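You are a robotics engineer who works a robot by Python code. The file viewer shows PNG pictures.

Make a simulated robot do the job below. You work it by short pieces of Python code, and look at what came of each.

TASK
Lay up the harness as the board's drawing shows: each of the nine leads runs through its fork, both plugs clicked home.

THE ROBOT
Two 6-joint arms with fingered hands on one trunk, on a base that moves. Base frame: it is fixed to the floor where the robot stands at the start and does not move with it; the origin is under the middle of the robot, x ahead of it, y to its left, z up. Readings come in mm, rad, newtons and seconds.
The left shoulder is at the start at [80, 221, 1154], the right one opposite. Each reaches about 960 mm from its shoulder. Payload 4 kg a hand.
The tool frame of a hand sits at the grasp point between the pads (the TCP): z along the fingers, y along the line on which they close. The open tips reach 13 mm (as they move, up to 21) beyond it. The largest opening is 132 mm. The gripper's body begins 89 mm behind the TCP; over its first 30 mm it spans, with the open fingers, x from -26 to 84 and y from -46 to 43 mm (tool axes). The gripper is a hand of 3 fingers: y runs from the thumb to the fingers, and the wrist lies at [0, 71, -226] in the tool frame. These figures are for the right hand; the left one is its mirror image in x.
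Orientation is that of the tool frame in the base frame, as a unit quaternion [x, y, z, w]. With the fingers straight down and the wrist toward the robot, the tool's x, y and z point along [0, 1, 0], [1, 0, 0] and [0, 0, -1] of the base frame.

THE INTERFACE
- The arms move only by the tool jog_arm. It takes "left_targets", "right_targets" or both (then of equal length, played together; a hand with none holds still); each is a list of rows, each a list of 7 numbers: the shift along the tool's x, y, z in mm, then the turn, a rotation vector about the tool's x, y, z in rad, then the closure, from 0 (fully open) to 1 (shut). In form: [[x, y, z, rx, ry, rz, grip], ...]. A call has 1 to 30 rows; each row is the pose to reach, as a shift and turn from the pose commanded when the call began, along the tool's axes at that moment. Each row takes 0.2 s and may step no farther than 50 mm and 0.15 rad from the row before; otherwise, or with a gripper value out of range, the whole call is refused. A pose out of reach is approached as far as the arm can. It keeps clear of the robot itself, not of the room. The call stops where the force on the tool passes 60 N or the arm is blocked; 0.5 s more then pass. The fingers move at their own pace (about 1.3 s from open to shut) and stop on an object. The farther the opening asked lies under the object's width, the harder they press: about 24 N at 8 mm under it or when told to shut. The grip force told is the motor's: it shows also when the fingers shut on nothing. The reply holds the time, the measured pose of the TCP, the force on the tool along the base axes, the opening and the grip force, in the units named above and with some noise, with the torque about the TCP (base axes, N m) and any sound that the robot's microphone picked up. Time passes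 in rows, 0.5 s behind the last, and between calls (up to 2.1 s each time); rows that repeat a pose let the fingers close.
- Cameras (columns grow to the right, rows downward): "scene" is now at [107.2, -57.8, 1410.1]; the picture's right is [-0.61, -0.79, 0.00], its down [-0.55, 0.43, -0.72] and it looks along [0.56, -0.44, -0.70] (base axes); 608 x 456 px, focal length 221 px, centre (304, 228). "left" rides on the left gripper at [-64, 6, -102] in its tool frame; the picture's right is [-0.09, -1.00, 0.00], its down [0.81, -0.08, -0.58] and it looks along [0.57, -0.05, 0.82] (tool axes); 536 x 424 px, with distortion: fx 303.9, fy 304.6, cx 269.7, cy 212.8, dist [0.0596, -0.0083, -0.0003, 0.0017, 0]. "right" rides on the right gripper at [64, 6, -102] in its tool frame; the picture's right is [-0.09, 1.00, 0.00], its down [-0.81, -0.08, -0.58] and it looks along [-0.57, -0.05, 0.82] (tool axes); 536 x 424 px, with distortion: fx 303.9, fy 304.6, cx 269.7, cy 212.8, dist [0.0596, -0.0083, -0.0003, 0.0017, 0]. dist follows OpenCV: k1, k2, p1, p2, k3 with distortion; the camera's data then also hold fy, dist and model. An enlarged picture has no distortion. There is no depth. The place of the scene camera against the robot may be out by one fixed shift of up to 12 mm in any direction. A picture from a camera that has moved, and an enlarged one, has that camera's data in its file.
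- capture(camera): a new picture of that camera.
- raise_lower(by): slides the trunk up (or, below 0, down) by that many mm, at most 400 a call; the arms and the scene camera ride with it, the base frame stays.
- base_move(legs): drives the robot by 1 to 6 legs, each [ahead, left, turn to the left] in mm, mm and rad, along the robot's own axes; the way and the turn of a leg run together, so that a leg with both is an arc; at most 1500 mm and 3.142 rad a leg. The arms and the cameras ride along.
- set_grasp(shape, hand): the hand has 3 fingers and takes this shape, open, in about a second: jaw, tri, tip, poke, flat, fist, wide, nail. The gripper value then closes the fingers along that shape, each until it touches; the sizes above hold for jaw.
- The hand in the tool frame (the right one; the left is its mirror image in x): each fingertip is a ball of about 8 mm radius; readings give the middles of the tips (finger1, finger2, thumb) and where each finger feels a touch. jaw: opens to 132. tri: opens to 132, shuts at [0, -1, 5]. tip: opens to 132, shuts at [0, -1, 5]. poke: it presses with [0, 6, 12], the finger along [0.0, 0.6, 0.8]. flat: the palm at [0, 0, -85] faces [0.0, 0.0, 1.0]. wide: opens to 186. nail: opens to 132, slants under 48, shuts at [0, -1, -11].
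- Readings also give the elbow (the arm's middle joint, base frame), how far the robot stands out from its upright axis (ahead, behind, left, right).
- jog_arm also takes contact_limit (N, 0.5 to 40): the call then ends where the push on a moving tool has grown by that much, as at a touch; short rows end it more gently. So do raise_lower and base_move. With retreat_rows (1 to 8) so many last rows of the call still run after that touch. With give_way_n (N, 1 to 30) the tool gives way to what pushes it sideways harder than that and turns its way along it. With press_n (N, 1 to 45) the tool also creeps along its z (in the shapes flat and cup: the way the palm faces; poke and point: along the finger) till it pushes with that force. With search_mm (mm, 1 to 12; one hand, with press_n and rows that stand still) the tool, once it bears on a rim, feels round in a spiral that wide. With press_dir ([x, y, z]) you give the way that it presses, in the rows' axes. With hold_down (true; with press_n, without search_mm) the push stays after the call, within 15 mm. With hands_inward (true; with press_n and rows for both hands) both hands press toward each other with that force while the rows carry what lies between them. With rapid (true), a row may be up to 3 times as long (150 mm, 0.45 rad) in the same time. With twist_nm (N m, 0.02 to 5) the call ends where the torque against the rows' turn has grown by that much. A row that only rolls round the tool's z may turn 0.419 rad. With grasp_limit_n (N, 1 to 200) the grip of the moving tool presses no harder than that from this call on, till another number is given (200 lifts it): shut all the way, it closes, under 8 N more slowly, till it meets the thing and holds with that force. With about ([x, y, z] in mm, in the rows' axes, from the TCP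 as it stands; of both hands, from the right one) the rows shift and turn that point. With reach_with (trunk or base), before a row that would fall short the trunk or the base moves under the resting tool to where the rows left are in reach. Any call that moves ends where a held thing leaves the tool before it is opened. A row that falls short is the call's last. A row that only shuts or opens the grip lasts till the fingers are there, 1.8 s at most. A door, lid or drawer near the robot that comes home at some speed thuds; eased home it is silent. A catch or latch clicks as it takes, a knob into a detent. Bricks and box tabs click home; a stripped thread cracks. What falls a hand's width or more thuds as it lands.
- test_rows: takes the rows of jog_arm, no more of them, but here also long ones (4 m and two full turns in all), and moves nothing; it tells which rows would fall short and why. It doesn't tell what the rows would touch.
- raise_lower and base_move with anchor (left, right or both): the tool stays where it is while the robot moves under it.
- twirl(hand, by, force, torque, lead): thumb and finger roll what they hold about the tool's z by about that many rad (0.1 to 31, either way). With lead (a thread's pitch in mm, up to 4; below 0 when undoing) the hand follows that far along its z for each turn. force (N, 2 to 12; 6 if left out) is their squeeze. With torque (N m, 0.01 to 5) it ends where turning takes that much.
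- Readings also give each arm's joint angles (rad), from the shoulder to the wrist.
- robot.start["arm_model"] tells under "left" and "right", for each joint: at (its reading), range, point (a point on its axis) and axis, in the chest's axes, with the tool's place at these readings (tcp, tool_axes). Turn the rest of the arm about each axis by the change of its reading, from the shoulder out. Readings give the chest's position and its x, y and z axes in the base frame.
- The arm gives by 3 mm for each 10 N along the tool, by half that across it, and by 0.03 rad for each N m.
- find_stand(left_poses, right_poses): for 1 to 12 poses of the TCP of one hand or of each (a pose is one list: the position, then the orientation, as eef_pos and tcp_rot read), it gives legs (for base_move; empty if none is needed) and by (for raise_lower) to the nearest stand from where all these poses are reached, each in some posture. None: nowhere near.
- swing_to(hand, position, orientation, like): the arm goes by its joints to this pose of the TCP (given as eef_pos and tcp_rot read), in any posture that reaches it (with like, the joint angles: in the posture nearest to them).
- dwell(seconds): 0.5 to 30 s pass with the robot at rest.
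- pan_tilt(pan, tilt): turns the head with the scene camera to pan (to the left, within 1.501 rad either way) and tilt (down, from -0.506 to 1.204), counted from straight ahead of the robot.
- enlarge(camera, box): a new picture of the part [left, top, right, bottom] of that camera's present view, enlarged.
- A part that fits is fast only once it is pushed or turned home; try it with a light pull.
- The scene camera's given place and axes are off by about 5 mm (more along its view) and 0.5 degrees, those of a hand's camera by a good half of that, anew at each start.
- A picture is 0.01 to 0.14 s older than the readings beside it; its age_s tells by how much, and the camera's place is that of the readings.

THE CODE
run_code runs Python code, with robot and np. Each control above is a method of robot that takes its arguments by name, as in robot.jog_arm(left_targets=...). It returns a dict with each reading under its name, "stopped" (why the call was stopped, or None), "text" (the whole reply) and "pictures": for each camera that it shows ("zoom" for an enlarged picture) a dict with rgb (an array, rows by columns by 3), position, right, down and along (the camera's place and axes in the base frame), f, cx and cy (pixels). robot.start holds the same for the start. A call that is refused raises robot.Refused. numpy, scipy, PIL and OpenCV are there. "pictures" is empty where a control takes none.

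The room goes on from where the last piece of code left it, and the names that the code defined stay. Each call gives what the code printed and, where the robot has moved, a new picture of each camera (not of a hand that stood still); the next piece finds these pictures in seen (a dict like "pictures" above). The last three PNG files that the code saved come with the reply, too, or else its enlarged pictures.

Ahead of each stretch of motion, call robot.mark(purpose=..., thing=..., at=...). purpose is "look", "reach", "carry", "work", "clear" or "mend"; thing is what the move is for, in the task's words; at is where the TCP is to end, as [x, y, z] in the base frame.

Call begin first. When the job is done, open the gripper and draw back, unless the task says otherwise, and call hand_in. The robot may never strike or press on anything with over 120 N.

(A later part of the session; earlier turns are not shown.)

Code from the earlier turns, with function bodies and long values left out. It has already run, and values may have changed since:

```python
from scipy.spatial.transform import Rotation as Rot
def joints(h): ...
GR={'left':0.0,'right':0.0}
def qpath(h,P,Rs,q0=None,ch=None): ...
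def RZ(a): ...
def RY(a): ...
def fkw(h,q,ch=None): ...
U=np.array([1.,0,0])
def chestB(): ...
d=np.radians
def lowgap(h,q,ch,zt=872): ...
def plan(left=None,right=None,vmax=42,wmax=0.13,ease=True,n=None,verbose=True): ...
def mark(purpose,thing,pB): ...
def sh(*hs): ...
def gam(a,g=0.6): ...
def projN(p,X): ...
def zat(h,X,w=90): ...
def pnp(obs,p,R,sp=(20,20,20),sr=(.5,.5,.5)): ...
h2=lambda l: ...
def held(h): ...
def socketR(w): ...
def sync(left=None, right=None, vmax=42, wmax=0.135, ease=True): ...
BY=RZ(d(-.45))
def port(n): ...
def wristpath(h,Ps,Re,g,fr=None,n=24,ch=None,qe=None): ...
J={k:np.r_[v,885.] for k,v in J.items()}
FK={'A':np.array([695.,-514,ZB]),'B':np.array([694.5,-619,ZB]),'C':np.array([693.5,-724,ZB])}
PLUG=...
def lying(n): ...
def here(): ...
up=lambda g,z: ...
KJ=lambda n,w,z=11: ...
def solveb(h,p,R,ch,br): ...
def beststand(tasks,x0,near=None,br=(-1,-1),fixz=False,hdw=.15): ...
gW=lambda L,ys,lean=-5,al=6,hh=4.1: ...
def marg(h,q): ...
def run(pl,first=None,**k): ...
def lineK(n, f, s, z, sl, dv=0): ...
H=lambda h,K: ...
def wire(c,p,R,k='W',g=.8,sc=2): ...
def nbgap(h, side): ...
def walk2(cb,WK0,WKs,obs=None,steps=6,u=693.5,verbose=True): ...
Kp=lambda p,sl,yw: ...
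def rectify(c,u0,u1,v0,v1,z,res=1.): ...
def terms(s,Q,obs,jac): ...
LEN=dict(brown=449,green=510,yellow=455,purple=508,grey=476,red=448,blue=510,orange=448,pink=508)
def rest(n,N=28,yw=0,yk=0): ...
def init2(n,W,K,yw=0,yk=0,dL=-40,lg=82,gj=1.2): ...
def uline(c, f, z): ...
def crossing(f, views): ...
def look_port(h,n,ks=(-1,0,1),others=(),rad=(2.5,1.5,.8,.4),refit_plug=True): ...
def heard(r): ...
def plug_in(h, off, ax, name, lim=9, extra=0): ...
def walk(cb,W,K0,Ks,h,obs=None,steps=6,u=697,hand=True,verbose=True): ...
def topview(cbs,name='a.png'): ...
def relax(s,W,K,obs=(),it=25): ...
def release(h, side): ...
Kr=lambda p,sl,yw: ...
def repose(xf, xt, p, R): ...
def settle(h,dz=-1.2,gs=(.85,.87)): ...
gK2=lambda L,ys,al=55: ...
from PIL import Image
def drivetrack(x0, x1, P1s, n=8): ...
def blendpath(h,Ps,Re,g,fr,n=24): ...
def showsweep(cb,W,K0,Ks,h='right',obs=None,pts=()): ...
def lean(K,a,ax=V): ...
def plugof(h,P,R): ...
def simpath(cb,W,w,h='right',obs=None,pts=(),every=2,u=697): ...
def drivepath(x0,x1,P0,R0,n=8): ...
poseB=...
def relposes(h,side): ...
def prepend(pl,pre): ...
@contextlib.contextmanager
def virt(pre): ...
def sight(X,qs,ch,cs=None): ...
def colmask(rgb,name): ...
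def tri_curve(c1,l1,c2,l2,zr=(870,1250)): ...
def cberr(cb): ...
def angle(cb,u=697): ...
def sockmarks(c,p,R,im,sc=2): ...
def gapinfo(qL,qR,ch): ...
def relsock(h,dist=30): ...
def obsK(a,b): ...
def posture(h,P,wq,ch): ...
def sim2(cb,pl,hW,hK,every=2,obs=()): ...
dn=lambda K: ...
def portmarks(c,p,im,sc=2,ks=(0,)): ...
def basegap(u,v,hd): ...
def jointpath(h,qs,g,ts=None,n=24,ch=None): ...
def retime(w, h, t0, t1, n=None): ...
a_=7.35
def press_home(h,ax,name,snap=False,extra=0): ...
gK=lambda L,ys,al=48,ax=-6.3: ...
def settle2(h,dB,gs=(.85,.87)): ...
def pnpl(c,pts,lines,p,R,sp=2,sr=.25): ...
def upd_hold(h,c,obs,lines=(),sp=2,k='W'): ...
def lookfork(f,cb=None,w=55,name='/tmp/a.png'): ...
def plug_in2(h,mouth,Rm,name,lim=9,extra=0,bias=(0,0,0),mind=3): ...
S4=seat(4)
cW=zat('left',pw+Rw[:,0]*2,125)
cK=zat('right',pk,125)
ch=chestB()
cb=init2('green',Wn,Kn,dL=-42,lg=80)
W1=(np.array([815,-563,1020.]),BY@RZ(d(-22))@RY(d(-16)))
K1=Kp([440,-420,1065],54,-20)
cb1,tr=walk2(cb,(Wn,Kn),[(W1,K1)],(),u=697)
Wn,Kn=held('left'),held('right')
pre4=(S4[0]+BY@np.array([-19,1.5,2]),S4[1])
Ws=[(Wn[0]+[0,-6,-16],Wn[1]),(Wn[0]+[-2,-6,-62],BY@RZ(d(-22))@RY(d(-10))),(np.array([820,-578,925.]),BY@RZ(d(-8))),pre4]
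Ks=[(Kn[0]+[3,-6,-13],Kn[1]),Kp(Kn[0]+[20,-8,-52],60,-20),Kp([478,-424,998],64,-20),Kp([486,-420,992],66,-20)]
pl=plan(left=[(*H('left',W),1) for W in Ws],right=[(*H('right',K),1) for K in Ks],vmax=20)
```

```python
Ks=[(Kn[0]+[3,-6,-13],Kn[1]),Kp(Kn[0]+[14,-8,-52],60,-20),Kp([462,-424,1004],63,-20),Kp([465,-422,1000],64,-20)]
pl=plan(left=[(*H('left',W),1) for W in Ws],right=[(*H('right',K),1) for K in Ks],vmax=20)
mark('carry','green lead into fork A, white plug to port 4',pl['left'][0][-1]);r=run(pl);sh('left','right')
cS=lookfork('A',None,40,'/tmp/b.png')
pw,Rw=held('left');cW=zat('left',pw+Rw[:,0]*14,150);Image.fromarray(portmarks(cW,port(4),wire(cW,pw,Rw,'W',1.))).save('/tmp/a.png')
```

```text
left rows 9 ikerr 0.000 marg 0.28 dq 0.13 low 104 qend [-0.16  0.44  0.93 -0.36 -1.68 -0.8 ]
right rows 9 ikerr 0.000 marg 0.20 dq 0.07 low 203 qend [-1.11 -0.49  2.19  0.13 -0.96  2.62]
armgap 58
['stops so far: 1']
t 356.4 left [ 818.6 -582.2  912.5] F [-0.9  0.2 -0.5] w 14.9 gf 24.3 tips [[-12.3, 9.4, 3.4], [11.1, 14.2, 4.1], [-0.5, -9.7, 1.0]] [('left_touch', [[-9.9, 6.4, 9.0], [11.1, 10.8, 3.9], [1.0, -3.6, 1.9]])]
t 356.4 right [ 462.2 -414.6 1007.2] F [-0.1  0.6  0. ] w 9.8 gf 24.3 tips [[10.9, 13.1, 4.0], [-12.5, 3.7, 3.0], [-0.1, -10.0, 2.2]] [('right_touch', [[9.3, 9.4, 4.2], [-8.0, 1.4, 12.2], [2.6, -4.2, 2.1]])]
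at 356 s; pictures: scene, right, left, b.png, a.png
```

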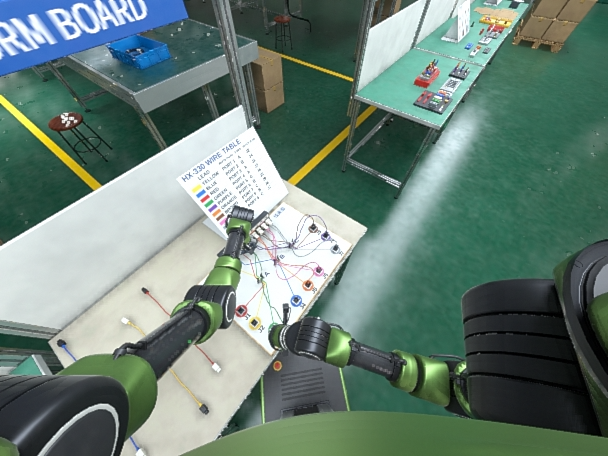

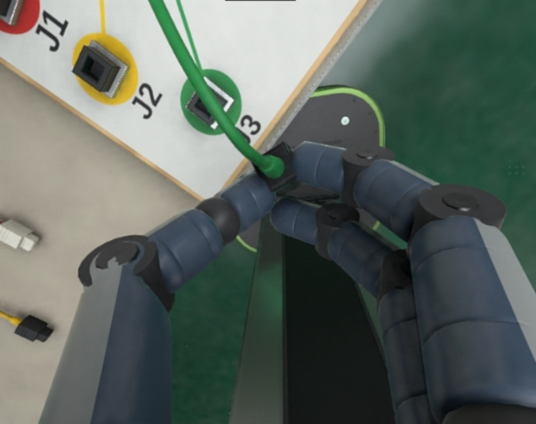

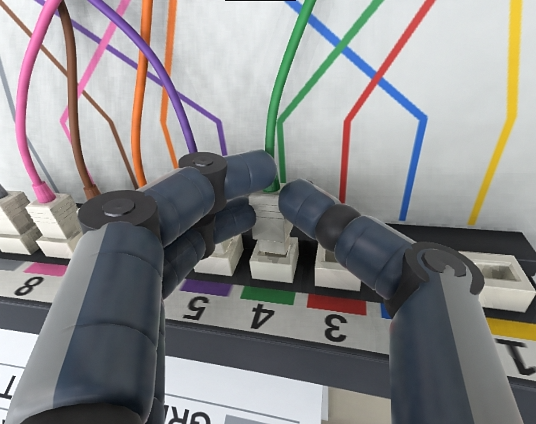

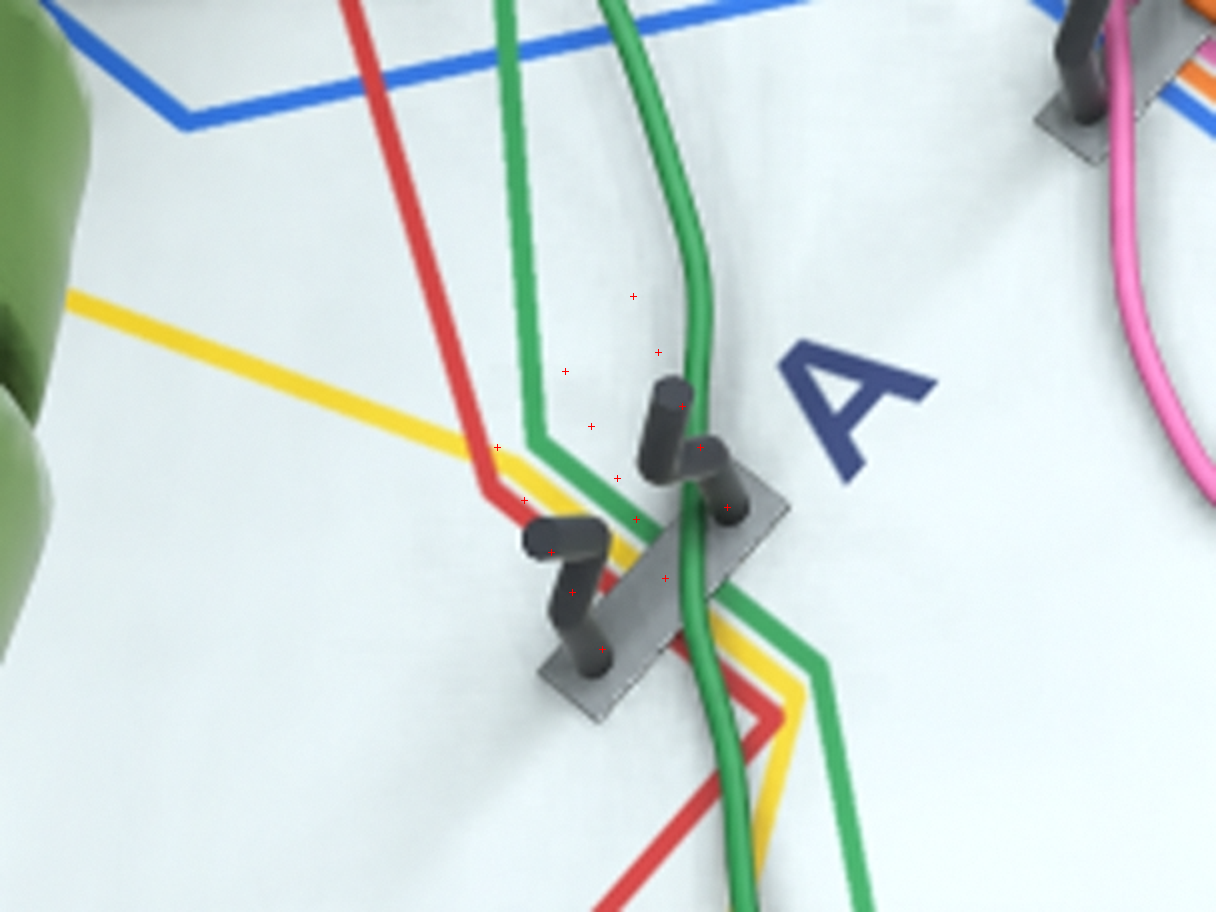

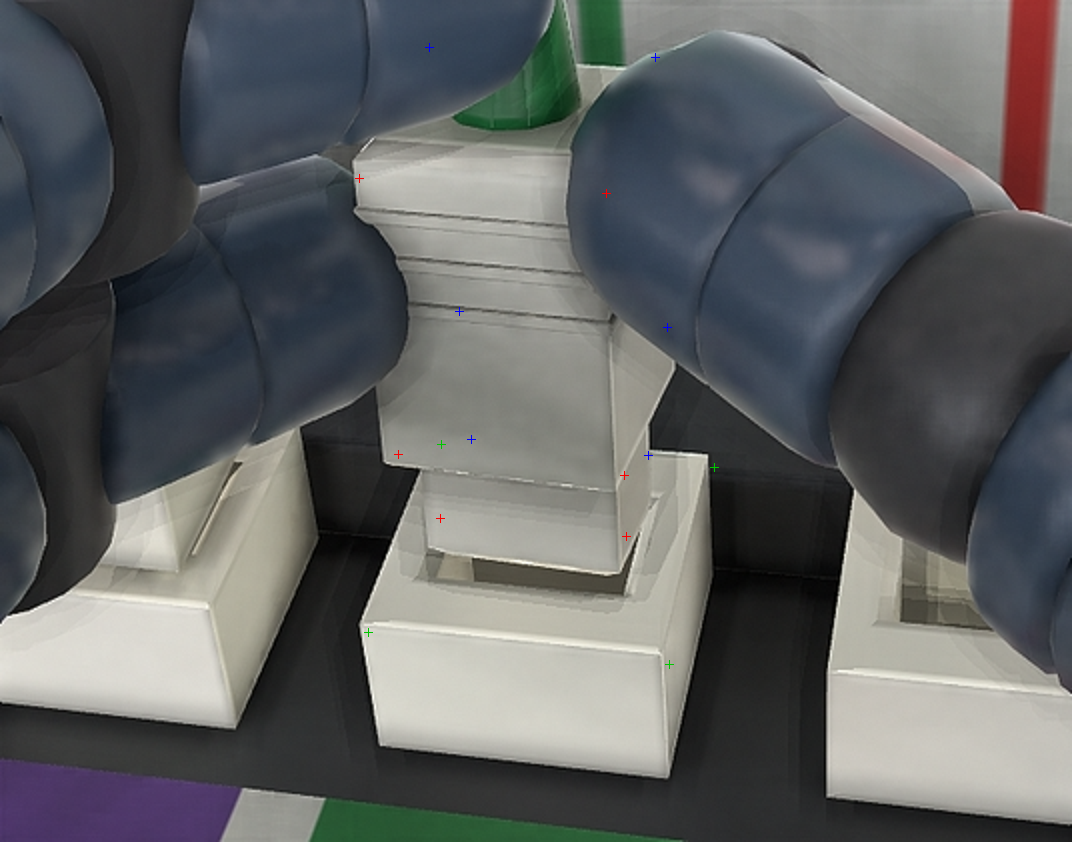

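```python
imW=upd_hold('left',cW,[((11,-7.3,7.8),(385,463)),((11,7.3,7.8),(614,490)),((11,7.3,-7.8),(675,368)),((19.3,-6.3,4.2),(428,549)),((19.3,6.3,4.2),(620,572)),((19.3,6.3,-4.2),(650,504)),((-9.6,-7.3,7.8),(352,165)),((-11,-6.1,6.6),(374,139))],sp=1)
pp,Rp=pnp([(cW,h2([((0,-10.5,10.3),(360,624)),((0,10.5,10.3),(662,653)),((0,10.5,-10.3),(709,453)),((12.2,-10.5,10.3),(380,745)),((12.2,10.5,10.3),(668,778))]))],port(4),BY,sp=(4,4,.7),sr=(.005,.005,.01))
print((pp-port(4)).round(1));pw,Rw=held('left');print((pw+20.1*Rw[:,0]-pp).round(1),np.degrees(Rot.from_matrix(BY.T@Rw).as_rotvec()).round(1),nbgap('left',-1))
print(solveb('left',*H('left',(S4[0]+[6,0,0],BY)),chestB(),-1))
```

```text
rms 0.13
left [ 0.7 -0.   0.6] [ 3.8 -8.1  1.8]
left tips [[-23.5, -3.4, 9.8], [-1.5, -12.9, 8.5], [-8.5, 12.7, 5.0]] touch [[-21.5, -2.7, 3.3], [-1.0, -9.6, 7.6], [-8.1, 6.5, 5.9]]
pnp rms mm 0.09
[-1.1 -0.4  0.1]
[-7.4  2.5  8.1] [ 4.2 -8.   1.7] [14.8, 1.8, 29.0]
(array([-0.057,  0.553,  0.752, -0.254, -1.603, -0.939]), np.float64(2.1514698918695184e-05))
at 356 s; pictures: none, as the robot has not moved
```

```python
pl=plan(left=[(*H('left',(pp+BY@np.array([-20.1-6.5,0,.3]),BY)),1)],vmax=8,wmax=.07,ease=False)
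mark('carry','green lead, white plug to port 4',pl['left'][0][-1]);r=run(pl);sh('left')
pw,Rw=held('left');cW=zat('left',pw+Rw[:,0]*14,150);Image.fromarray(portmarks(cW,pp,wire(cW,pw,Rw,'W',1.))).save('/tmp/a.png')
print((pw+20.1*Rw[:,0]-pp).round(1),np.degrees(Rot.from_matrix(BY.T@Rw).as_rotvec()).round(1))
```

```text
left rows 3 ikerr 0.000 marg 0.32 dq 0.05 low 99 qend [-0.09  0.49  0.87 -0.25 -1.66 -0.92]
armgap 112
['stops so far: 1']
t 357.6 left [ 820.8 -582.5  908.5] F [-0.1  0.9  0. ] w 14.9 gf 24.2 tips [[-12.3, 9.4, 3.4], [11.1, 14.2, 4.1], [-0.5, -9.7, 1.0]] [('left_touch', [[-10.3, 6.3, 9.5], [10.7, 9.9, 2.4], [1.3, -4.2, 2.9]])]
[-6.3  0.8  0.1] [-0.3 -0.1 -0.1]
at 358 s; pictures: scene, left, a.png
```

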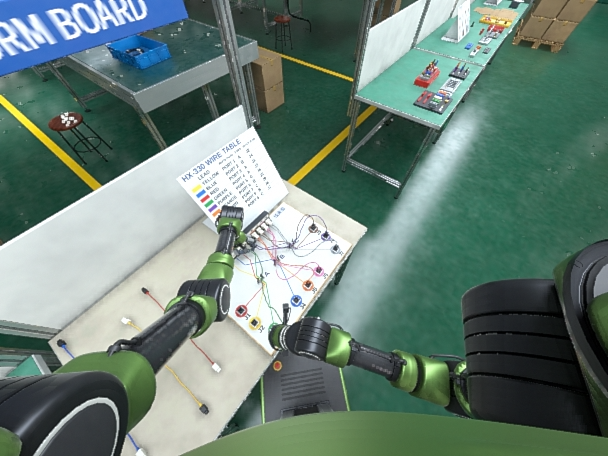

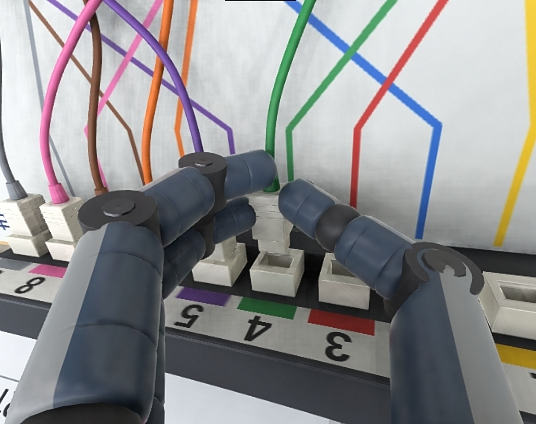

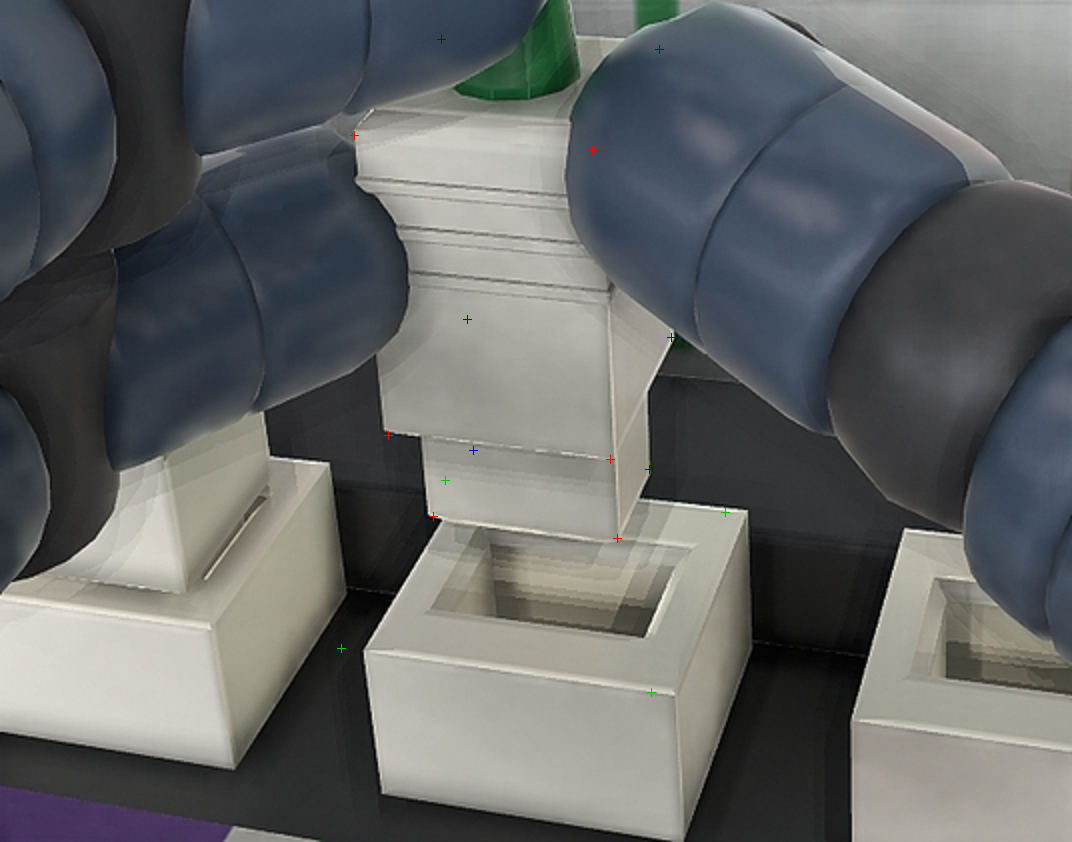

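```python
pp,Rp=pnp([(cW,h2([((0,-10.5,10.3),(364,650)),((0,10.5,10.3),(675,694)),((0,10.5,-10.3),(748,510)),((12.2,-10.5,10.3),(383,794)),((12.2,10.5,-10.3),(752,648))]))],pp,BY,sp=(4,4,.7),sr=(.005,.005,.01))
print((pp-port(4)).round(1))
ok=plug_in2('left',pp,BY,'green lead, white plug into port 4');print(ok)
```

```text
pnp rms mm 0.09
[-1.4  1.2  0.1]
gap 6.0 side [-0.  -0.9  0.1]
['stops so far: 1', "stopped in row 6 (left hand): the force on the tool changed by as much as was asked; the commanded pose now lies on the row's line, as far along as the tool got"]
t 359.9 left [ 833.  -582.3  906.9] F [-2.8  0.9  1.3] w 13.6 gf 23.9 tips [[-12.3, 9.4, 3.4], [12.5, 15.0, 5.4], [-0.5, -9.7, 1.0]] [('left_touch', [[-10.8, 5.4, 9.5], [11.6, 10.1, 4.6], [0.8, -4.7, 2.9]])]
depth 6.2 side [-0.  -0.6 -1.7]
['heard: snap', 'stops so far: 1']
t 361.7 left [ 837.4 -582.   908.1] F [-14.6   0.2   2.3] w 14.0 gf 24.1 tips [[-12.3, 9.4, 3.4], [12.5, 15.0, 5.4], [-0.3, -9.6, 1.4]] [('left_touch', [[-9.4, 6.0, 10.4], [9.8, 10.2, 3.7], [1.0, -3.6, 3.3]])]
went 4.4
['stops so far: 1']
t 362.7 left [ 837.  -582.9  908.6] F [ 5.1 -0.2  0.8] w 13.9 gf 23.9 tips [[-12.3, 9.4, 3.4], [12.5, 15.0, 5.4], [-0.3, -9.6, 1.4]] [('left_touch', [[-10.1, 6.4, 10.1], [11.4, 10.5, 4.8], [1.4, -4.6, 2.7]])]
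pull 5.1 N, moved -0.4
True
at 363 s; pictures: scene, left
```

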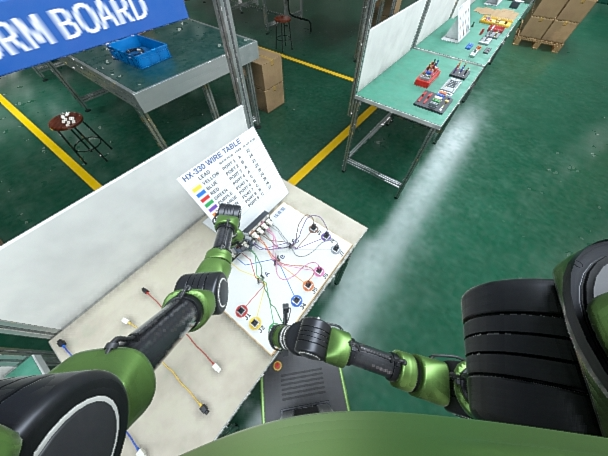

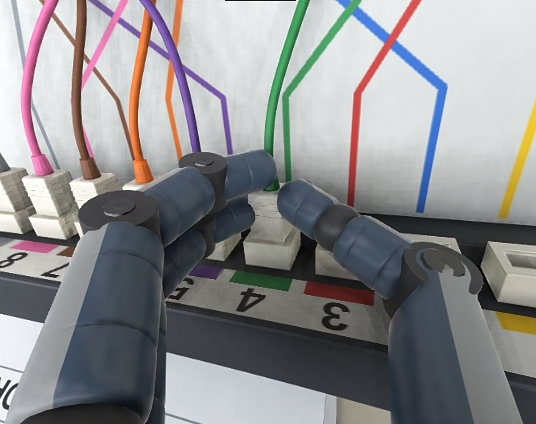

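```python
pk,Rk=held('right');cK=zat('right',pk,125);Image.fromarray(wire(cK,pk,Rk,'K',.5)).save('/tmp/b.png')
x0=here();LWr,LKr=lying('redW'),lying('redK');print(PLUG['redW'],PLUG['redK'])
glr=gW(LWr,-1);grr=gK(LKr,1,45,-5.6)
for x0_ in ((400,-220,.1,1560),(400,-200,0.,1520)):
    xq=beststand([dict(left=glr,right=grr),dict(left=up(glr,15),right=up(grr,15))],x0_,near=(400,-230,0,x0[3]),br=(-1,-1))
```

```text
(609, -184, 3.141592653589793) (1057.4, -186.8, 0)
stand [ 431.79 -283.56    0.11 1494.21] marg 0.30 gap 50 basegap 40
    {'left': [-0.55, -0.51, 2.03, 0.65, -1.5, 1.79], 'right': [-0.67, 0.51, 0.75, -0.76, -1.5, 0.0]}
    {'left': [-0.55, -0.51, 2.08, 0.65, -1.53, 1.81], 'right': [-0.67, 0.48, 0.84, -0.75, -1.55, -0.04]}
stand [ 436.86 -288.02    0.07 1484.95] marg 0.30 gap 51 basegap 40
    {'left': [-0.51, -0.55, 2.08, 0.65, -1.5, 1.79], 'right': [-0.71, 0.53, 0.75, -0.75, -1.52, -0.0]}
    {'left': [-0.51, -0.56, 2.13, 0.65, -1.54, 1.82], 'right': [-0.71, 0.5, 0.84, -0.75, -1.56, -0.05]}
at 363 s; pictures: b.png
```

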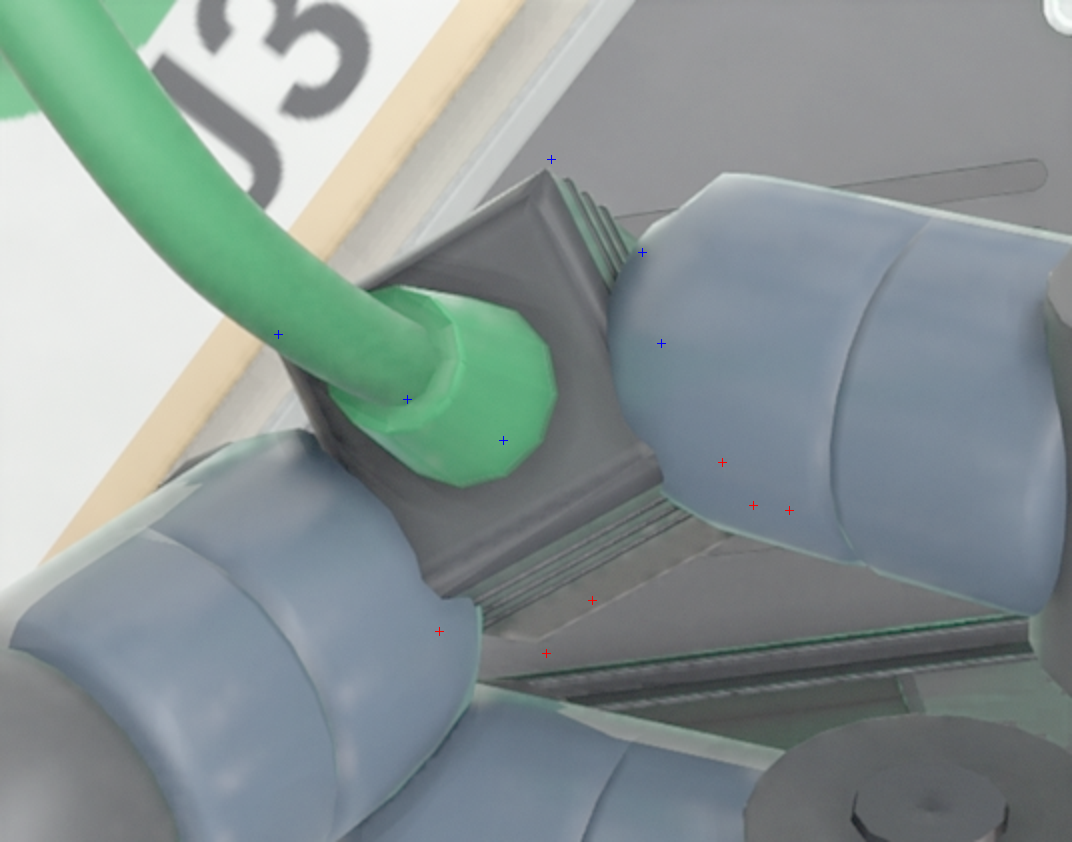

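```python
imK=upd_hold('right',cK,[((-9.6,a_,-a_),(547,169)),((11,-a_,a_),(539,640)),((-21.1,0,0),(395,358)),((-11,0,0),(466,396))],[((11,-a_,a_),(11,a_,a_),[(730,538)]),((-9.6,-a_,a_),(-9.6,a_,a_),[(662,480),(450,598)]),((-9.6,-a_,-a_),(-9.6,a_,-a_),[(360,282)]),((-9.6,-a_,-a_),(-9.6,-a_,a_),[(281,358),(315,430)])],k='K',sp=1)
LWb,LKb=lying('blueW'),lying('blueK');print(PLUG['blueW'],PLUG['blueK'])
glb=gW(LWb,-1);grb=gK(LKb,1,48,-5.6)
for x0_ in ((200,60,.6,1400),(230,-20,.9,1400),(200,150,.9,1400)):
    xb=beststand([dict(left=glb,right=grb)],x0_,near=(300,-50,.3,1450),br=(-1,-1),hdw=.05)
print('grey scheme');xb2=beststand([dict(left=gK(LKb,-1,45,-5.6),right=gW(LWb,1,2))],(420,-190,-.1,1540),near=(400,-200,0,1540),br=(-1,-1))
```

```text
rms 0.08
right [ 0.2 -0.3 -0.3] [ 2.2 -0.8  2.5]
right tips [[-4.8, 11.6, 3.6], [-0.2, -10.9, 17.5], [-5.7, -13.7, 4.0]] touch [[-4.5, 7.8, 3.8], None, [-5.5, -8.7, 4.9]]
(620, 102, 3.141592653589793) (1130, 113, 0)
stand [ 286.98 -102.21    0.78 1449.64] marg -0.02 gap 58 basegap 41
    {'left': [-0.7, 0.28, 1.38, 0.61, -1.92, 1.45], 'right': [0.11, 0.7, 0.58, -0.8, -1.4, -0.05]}
stand [ 295.44 -117.82    1.11 1476.04] marg 0.18 gap 50 basegap 40
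    {'left': [-0.93, 0.49, 0.99, 0.55, -1.82, 1.25], 'right': [0.48, 0.6, 0.63, -0.83, -1.36, -0.04]}
stand [ 114.13  142.69    1.01 1393.27] marg -0.64 gap 50 basegap 40
    {'left': [-1.26, 0.97, 0.43, 0.6, -1.5, 1.57], 'right': [0.88, 1.12, 0.03, -0.99, -0.85, -0.16]}
grey scheme
stand [ 427.48 -205.82   -0.12 1570.01] marg 0.30 gap 8 basegap 43
    {'left': [0.22, 0.36, 0.75, -0.9, -0.8, -0.47], 'right': [-1.3, 0.44, 0.76, 0.76, -0.73, 2.1]}
at 363 s; pictures: none, as the robot has not moved
```

```python
import inspect
print(poseB('left'),poseB('right'),here())
print(joints('left'),joints('right'),GR)
```

```text
(array([ 837.035, -582.872,  908.6  ]), array([[ 0.976, -0.163, -0.146],
       [-0.2  , -0.936, -0.289],
       [-0.089,  0.311, -0.946]])) (array([ 462.858, -413.798, 1006.7  ]), array([[ 0.656, -0.738,  0.161],
       [-0.722, -0.675, -0.151],
       [ 0.22 , -0.017, -0.975]])) [ 285.216 -281.799   -0.774 1568.7  ]
[-0.068  0.513  0.826 -0.25  -1.635 -0.927] [-1.126 -0.497  2.194  0.11  -0.96   2.644] {'left': 1.0, 'right': 1.0}
at 363 s; pictures: none, as the robot has not moved
```

```python
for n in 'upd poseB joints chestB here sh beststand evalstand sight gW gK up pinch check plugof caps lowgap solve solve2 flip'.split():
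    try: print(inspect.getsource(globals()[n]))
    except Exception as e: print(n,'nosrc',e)
print(J,PLUG,LEN)
print(held('left'),held('right'))
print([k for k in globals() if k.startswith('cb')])
```

```text
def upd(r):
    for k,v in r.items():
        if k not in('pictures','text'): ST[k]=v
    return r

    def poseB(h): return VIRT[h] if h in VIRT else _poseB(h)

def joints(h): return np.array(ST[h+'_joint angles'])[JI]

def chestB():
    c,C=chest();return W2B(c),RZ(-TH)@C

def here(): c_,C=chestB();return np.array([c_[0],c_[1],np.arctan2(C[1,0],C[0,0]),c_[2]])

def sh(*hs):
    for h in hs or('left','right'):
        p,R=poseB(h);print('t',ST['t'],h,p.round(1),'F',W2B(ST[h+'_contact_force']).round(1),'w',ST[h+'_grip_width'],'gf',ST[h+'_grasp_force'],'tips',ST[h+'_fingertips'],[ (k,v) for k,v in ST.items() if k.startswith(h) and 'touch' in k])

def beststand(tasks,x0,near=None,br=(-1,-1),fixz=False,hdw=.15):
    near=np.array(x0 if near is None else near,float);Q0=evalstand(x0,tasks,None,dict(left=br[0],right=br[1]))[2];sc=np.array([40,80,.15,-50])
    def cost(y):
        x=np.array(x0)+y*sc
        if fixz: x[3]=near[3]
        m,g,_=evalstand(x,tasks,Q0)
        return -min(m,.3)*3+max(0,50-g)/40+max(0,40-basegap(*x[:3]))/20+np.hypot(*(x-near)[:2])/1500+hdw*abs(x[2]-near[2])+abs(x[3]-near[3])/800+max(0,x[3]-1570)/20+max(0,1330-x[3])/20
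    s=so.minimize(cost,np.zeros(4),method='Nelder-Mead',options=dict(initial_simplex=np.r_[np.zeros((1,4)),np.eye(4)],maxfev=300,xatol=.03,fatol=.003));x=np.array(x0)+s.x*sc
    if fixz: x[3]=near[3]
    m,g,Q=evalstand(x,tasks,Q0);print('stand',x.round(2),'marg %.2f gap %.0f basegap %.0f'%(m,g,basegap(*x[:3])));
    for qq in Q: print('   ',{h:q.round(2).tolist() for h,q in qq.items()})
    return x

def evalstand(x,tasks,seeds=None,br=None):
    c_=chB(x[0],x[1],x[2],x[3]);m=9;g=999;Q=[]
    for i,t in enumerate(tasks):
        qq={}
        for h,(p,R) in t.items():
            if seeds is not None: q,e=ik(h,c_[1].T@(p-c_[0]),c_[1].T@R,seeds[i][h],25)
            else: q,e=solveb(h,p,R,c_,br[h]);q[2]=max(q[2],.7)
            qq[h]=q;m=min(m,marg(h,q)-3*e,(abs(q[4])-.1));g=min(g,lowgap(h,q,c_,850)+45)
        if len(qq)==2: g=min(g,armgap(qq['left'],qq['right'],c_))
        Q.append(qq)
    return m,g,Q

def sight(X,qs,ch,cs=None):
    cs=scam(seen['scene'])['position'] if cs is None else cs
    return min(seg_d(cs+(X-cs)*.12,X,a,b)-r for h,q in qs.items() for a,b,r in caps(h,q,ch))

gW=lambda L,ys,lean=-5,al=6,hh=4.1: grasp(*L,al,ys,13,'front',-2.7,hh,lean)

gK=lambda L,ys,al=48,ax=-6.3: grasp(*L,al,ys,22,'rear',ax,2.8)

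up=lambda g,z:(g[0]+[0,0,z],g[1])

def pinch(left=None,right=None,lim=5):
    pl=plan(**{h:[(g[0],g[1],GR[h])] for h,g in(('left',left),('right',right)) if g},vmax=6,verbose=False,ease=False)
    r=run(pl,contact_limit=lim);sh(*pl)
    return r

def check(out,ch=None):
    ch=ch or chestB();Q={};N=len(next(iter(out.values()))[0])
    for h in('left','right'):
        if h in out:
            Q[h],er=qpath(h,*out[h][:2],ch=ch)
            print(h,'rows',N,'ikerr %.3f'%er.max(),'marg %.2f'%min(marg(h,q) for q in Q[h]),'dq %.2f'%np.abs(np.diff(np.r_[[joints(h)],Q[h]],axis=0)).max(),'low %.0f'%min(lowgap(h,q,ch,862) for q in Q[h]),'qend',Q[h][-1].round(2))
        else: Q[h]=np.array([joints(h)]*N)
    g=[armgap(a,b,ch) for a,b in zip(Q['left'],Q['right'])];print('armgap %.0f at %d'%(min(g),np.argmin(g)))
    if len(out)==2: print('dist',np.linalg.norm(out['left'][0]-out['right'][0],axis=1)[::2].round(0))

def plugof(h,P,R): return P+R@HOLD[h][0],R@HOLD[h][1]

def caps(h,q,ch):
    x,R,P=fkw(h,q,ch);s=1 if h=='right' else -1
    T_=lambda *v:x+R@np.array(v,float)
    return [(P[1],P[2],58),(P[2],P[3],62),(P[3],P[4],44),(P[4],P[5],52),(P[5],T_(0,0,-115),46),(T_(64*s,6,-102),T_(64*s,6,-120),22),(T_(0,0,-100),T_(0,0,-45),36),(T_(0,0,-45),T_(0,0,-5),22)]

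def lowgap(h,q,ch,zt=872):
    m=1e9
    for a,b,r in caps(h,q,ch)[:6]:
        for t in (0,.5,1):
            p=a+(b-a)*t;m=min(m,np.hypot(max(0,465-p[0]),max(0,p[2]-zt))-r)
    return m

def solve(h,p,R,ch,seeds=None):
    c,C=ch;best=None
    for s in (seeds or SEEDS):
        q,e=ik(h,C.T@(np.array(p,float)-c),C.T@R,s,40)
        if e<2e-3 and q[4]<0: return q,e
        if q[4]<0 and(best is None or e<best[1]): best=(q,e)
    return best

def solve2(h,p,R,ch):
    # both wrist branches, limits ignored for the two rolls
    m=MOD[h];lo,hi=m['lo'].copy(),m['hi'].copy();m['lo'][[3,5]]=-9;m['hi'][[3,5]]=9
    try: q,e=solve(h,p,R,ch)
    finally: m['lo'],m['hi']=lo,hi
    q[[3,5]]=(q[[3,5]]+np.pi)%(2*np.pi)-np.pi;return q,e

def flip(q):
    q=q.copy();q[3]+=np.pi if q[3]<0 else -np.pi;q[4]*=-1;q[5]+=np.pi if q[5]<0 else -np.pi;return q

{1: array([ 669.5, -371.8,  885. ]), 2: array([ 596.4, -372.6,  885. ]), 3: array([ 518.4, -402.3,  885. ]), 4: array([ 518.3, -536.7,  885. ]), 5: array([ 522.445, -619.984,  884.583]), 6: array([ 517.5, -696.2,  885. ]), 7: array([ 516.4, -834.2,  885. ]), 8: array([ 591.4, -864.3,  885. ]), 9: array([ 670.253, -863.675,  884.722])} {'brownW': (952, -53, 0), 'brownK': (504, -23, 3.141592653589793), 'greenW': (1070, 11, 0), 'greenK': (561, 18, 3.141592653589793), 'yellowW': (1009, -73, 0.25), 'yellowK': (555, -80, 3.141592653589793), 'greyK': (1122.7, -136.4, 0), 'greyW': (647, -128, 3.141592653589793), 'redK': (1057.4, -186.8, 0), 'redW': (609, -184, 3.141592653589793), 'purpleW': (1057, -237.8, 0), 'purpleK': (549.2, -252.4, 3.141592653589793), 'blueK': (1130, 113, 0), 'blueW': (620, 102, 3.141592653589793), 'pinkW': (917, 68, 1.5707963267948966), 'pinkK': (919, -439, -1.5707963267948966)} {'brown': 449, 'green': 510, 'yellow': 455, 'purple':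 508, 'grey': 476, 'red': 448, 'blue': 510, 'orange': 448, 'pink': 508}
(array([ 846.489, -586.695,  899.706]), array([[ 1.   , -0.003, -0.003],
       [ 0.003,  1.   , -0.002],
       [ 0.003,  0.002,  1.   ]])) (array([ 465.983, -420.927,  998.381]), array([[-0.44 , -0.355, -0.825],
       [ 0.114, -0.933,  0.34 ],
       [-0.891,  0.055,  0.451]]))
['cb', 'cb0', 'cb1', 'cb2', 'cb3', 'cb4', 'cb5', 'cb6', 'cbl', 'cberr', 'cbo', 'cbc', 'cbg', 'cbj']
at 363 s; pictures: none, as the robot has not moved
```

```python
c=robot.capture(camera='scene')['pictures']['scene'];Image.fromarray(c['rgb']).resize((1216,912),Image.BICUBIC).save('/tmp/a.png')
c=robot.capture(camera='right')['pictures']['right'];Image.fromarray(c['rgb']).resize((1072,848),Image.BICUBIC).save('/tmp/b.png')
```

```text
at 363 s; pictures: a.png, b.png
```

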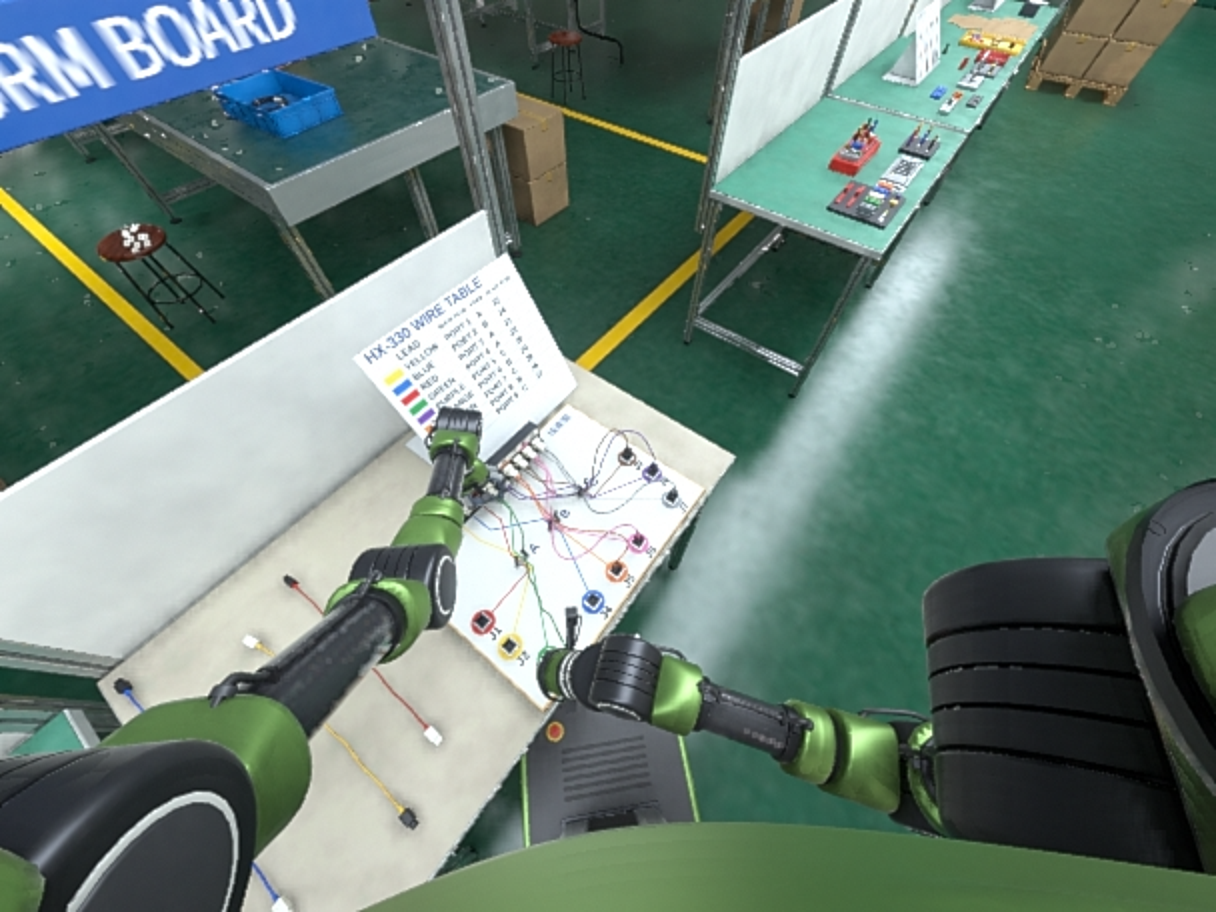

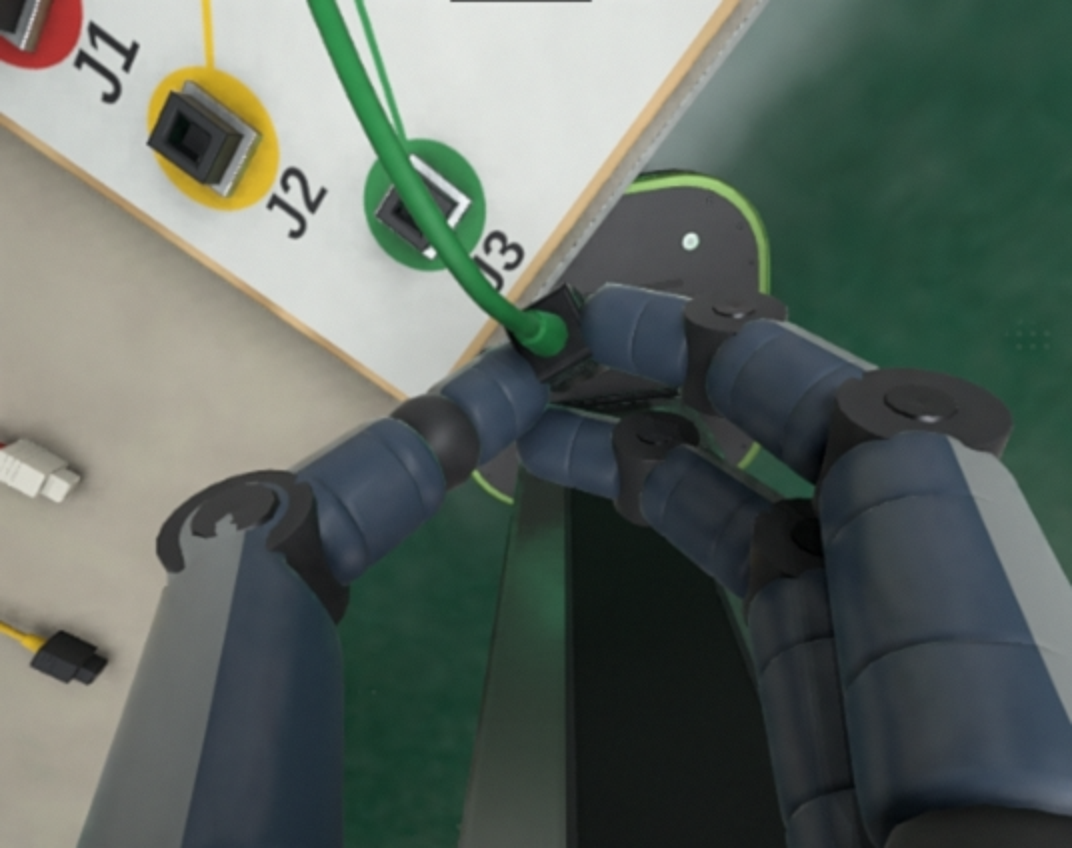

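```python
RJ=BY@socketR(-U)
pj3=J[3]+[3.5,-.5,-.5];pj2=J[2]+[3.5,-.5,-.5]
c3=zat('right',pj3,70);im3=sockmarks(c3,pj3,RJ,np.ascontiguousarray(np.array(Image.fromarray(gam(c3['rgb'],.7)).resize((1072,848),Image.BICUBIC))))
c2=zat('right',pj2,70);im2=sockmarks(c2,pj2,RJ,np.ascontiguousarray(np.array(Image.fromarray(gam(c2['rgb'],.7)).resize((1072,848),Image.BICUBIC))))
Image.fromarray(im3).save('/tmp/a.png');Image.fromarray(im2).save('/tmp/b.png')
ch=chestB()
for off in ([-38,-2,78],[-15,-2,55],[0,0,30],[0,0,11]):
    P,R=H('right',(pj3+off,RJ));q,e=qpath('right',[P],[R],ch=ch);print(off,P.round(),q.round(2),e.round(3),round(marg('right',q[0]),2),round(lowgap('right',q[0],ch)))
print(R.round(2))
```

```text
[-38, -2, 78] [ 475. -400.  968.] [[-1.09 -0.64  1.97  0.97 -0.37  1.38]] [0.] 0.51 149
[-15, -2, 55] [ 498. -400.  945.] [[-1.04 -0.57  1.86  1.07 -0.39  1.26]] [0.] 0.59 121
[0, 0, 30] [ 513. -398.  920.] [[-1.03 -0.5   1.75  1.18 -0.38  1.13]] [0.] 0.65 94
[0, 0, 11] [ 513. -398.  901.] [[-1.03 -0.48  1.68  1.31 -0.37  1.  ]] [0.] 0.67 75
[[ 0.68 -0.38  0.62]
 [-0.46 -0.89 -0.03]
 [ 0.57 -0.26 -0.78]]
at 363 s; pictures: a.png, b.png
```

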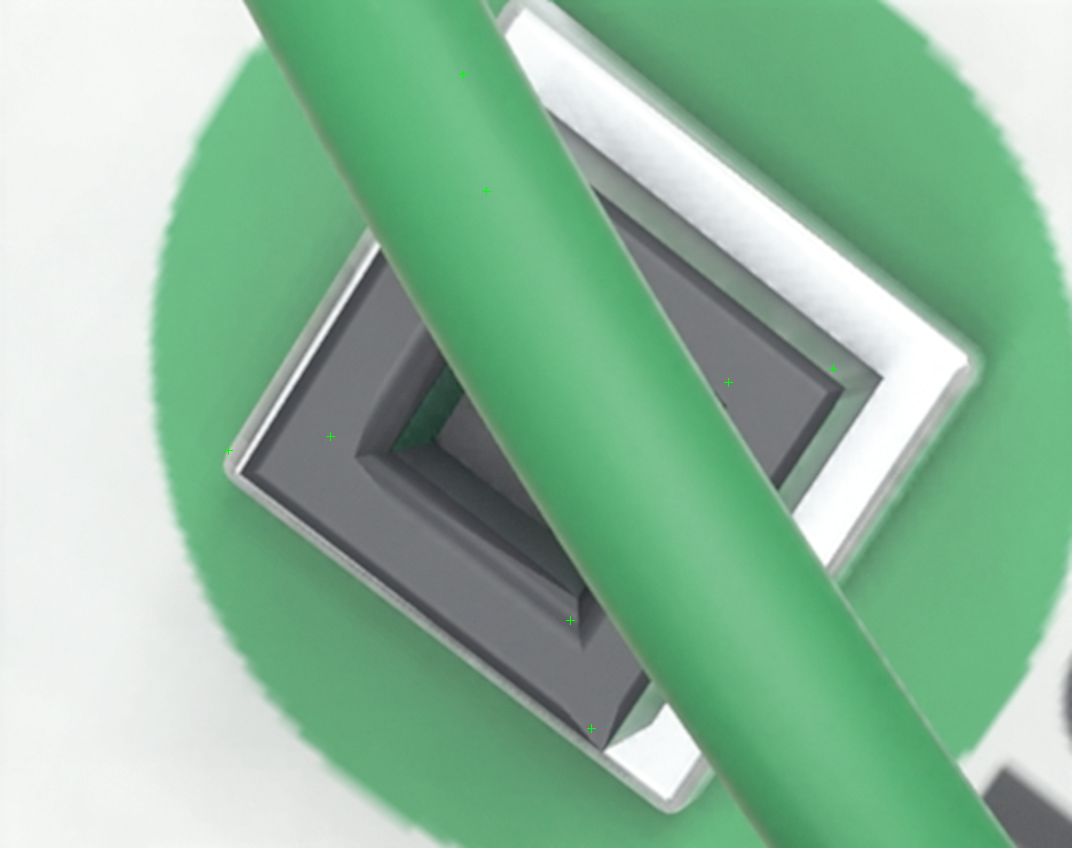

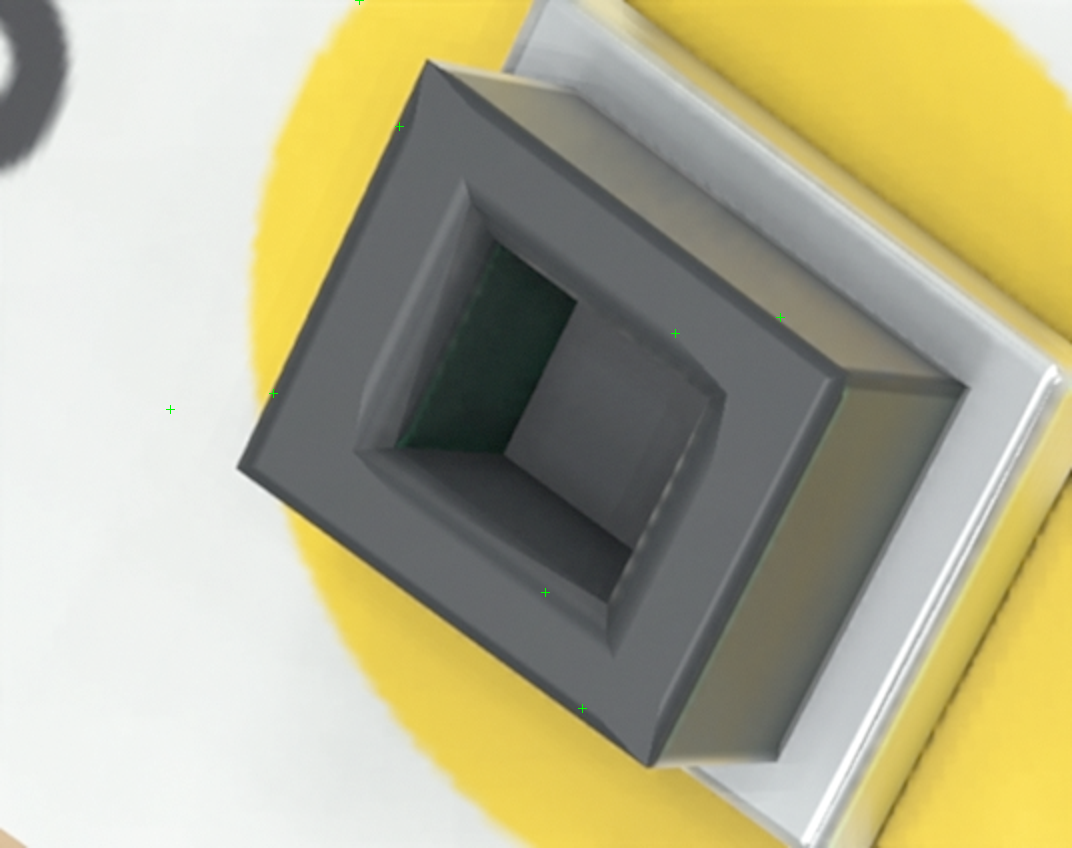

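```python
def sockfit(c,p,R,tops,mouths,sz=20,sr=.01):
    l=[]
    for w,pts in((10.5,tops),(6.9,mouths)):
        M=np.array([[0,a*w,b*w] for a in(1,-1) for b in(1,-1)]);pr=projN(c,M@R.T+p)*2
        for q in pts: l.append((M[np.linalg.norm(pr-q,axis=1).argmin()],q))
    p2,R2=pnp([(c,h2(l))],p,R,(20,20,sz),(sr,sr,sr));print(p2.round(1),np.degrees(Rot.from_matrix(R2@R.T).as_rotvec()).round(1));return p2,R2
a3=sockfit(c3,pj3,RJ,[(243,473),(602,750),(845,388)],[(357,455),(583,648)],sz=1)
a2=sockfit(c2,pj2,RJ,[(238,467),(649,768),(846,376),(429,60)],[(355,451),(610,652),(726,393),(465,180)],sz=1)
pj3=a3[0];J2h=a2[0]
# plan
pre={'left':relposes('left',-1)}
with virt(pre):
    Ph,Rh=H('right',(pj3+[-14,-1,48],RJ))
    P0=poseB('right')[0]
    wr=blendpath('right',[P0*.5+Ph*.5+[-4,0,8],Ph],Rh,1,[.6,1])
    P1=poseB('left')[0]
    qt=np.array([-.2,-.05,1.55,.2,-1.6,.3])
    print('left target',fkw('left',qt,ch)[0].round())
    wl=wristpath('left',[P1+[-12,12,70],[760,-440,1075],[700,-300,1110]],None,.82,[.12,.55,1],qe=np.array([.3,-1.55,.5]))
    pl=sync(wl,wr)
    Q=qpath('right',*pl['right'][:2],ch=ch)[0];print(Q.round(2))
    Q=qpath('left',*pl['left'][:2],ch=ch)[0];print(Q[::3].round(2))
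```

```text
pnp rms mm 0.22
[ 520.8 -402.3  884.2] [-0.   0.3 -0.1]
pnp rms mm 0.29
[ 596.3 -372.8  884.7] [-0.7  0.6  0. ]
left target [ 717. -537.  904.]
left rows 18 ikerr 0.000 marg -0.35 dq 0.24 low 141 qend [ 0.33 -0.77  2.55  0.3  -1.55  0.5 ]
right rows 18 ikerr 0.000 marg 0.38 dq 0.11 low 124 qend [-1.05 -0.56  1.83  1.1  -0.38  1.22]
armgap 109 at 2
dist [413. 396. 375. 341. 309. 290. 281. 279. 282.]
[[-1.11 -0.5   2.19  0.13 -0.93  2.61]
 [-1.12 -0.53  2.17  0.15 -0.86  2.55]
 [-1.13 -0.55  2.15  0.19 -0.76  2.46]
 [-1.12 -0.57  2.12  0.24 -0.66  2.35]
 [-1.12 -0.58  2.1   0.28 -0.61  2.28]
 [-1.12 -0.59  2.08  0.33 -0.57  2.21]
 [-1.11 -0.59  2.06  0.39 -0.53  2.13]
 [-1.11 -0.59  2.04  0.43 -0.5   2.06]
 [-1.1  -0.59  2.02  0.49 -0.48  1.99]
 [-1.1  -0.59  2.    0.55 -0.45  1.91]
 [-1.09 -0.59  1.98  0.62 -0.43  1.82]
 [-1.09 -0.59  1.95  0.69 -0.41  1.73]
 [-1.08 -0.58  1.93  0.77 -0.4   1.63]
 [-1.07 -0.58  1.91  0.85 -0.39  1.53]
 [-1.06 -0.57  1.88  0.94 -0.38  1.43]
 [-1.06 -0.56  1.86  1.02 -0.38  1.33]
 [-1.05 -0.56  1.84  1.08 -0.38  1.26]
 [-1.05 -0.56  1.83  1.1  -0.38  1.22]]
[[-0.07  0.43  1.06 -0.25 -1.73 -0.93]
 [-0.06  0.13  1.64 -0.18 -1.71 -0.75]
 [-0.01 -0.13  1.98 -0.06 -1.67 -0.44]
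 [ 0.07 -0.39  2.25  0.06 -1.63 -0.14]
 [ 0.15 -0.58  2.41  0.17 -1.59  0.16]
 [ 0.28 -0.72  2.52  0.27 -1.56  0.42]]
at 363 s; pictures: none, as the robot has not moved
```

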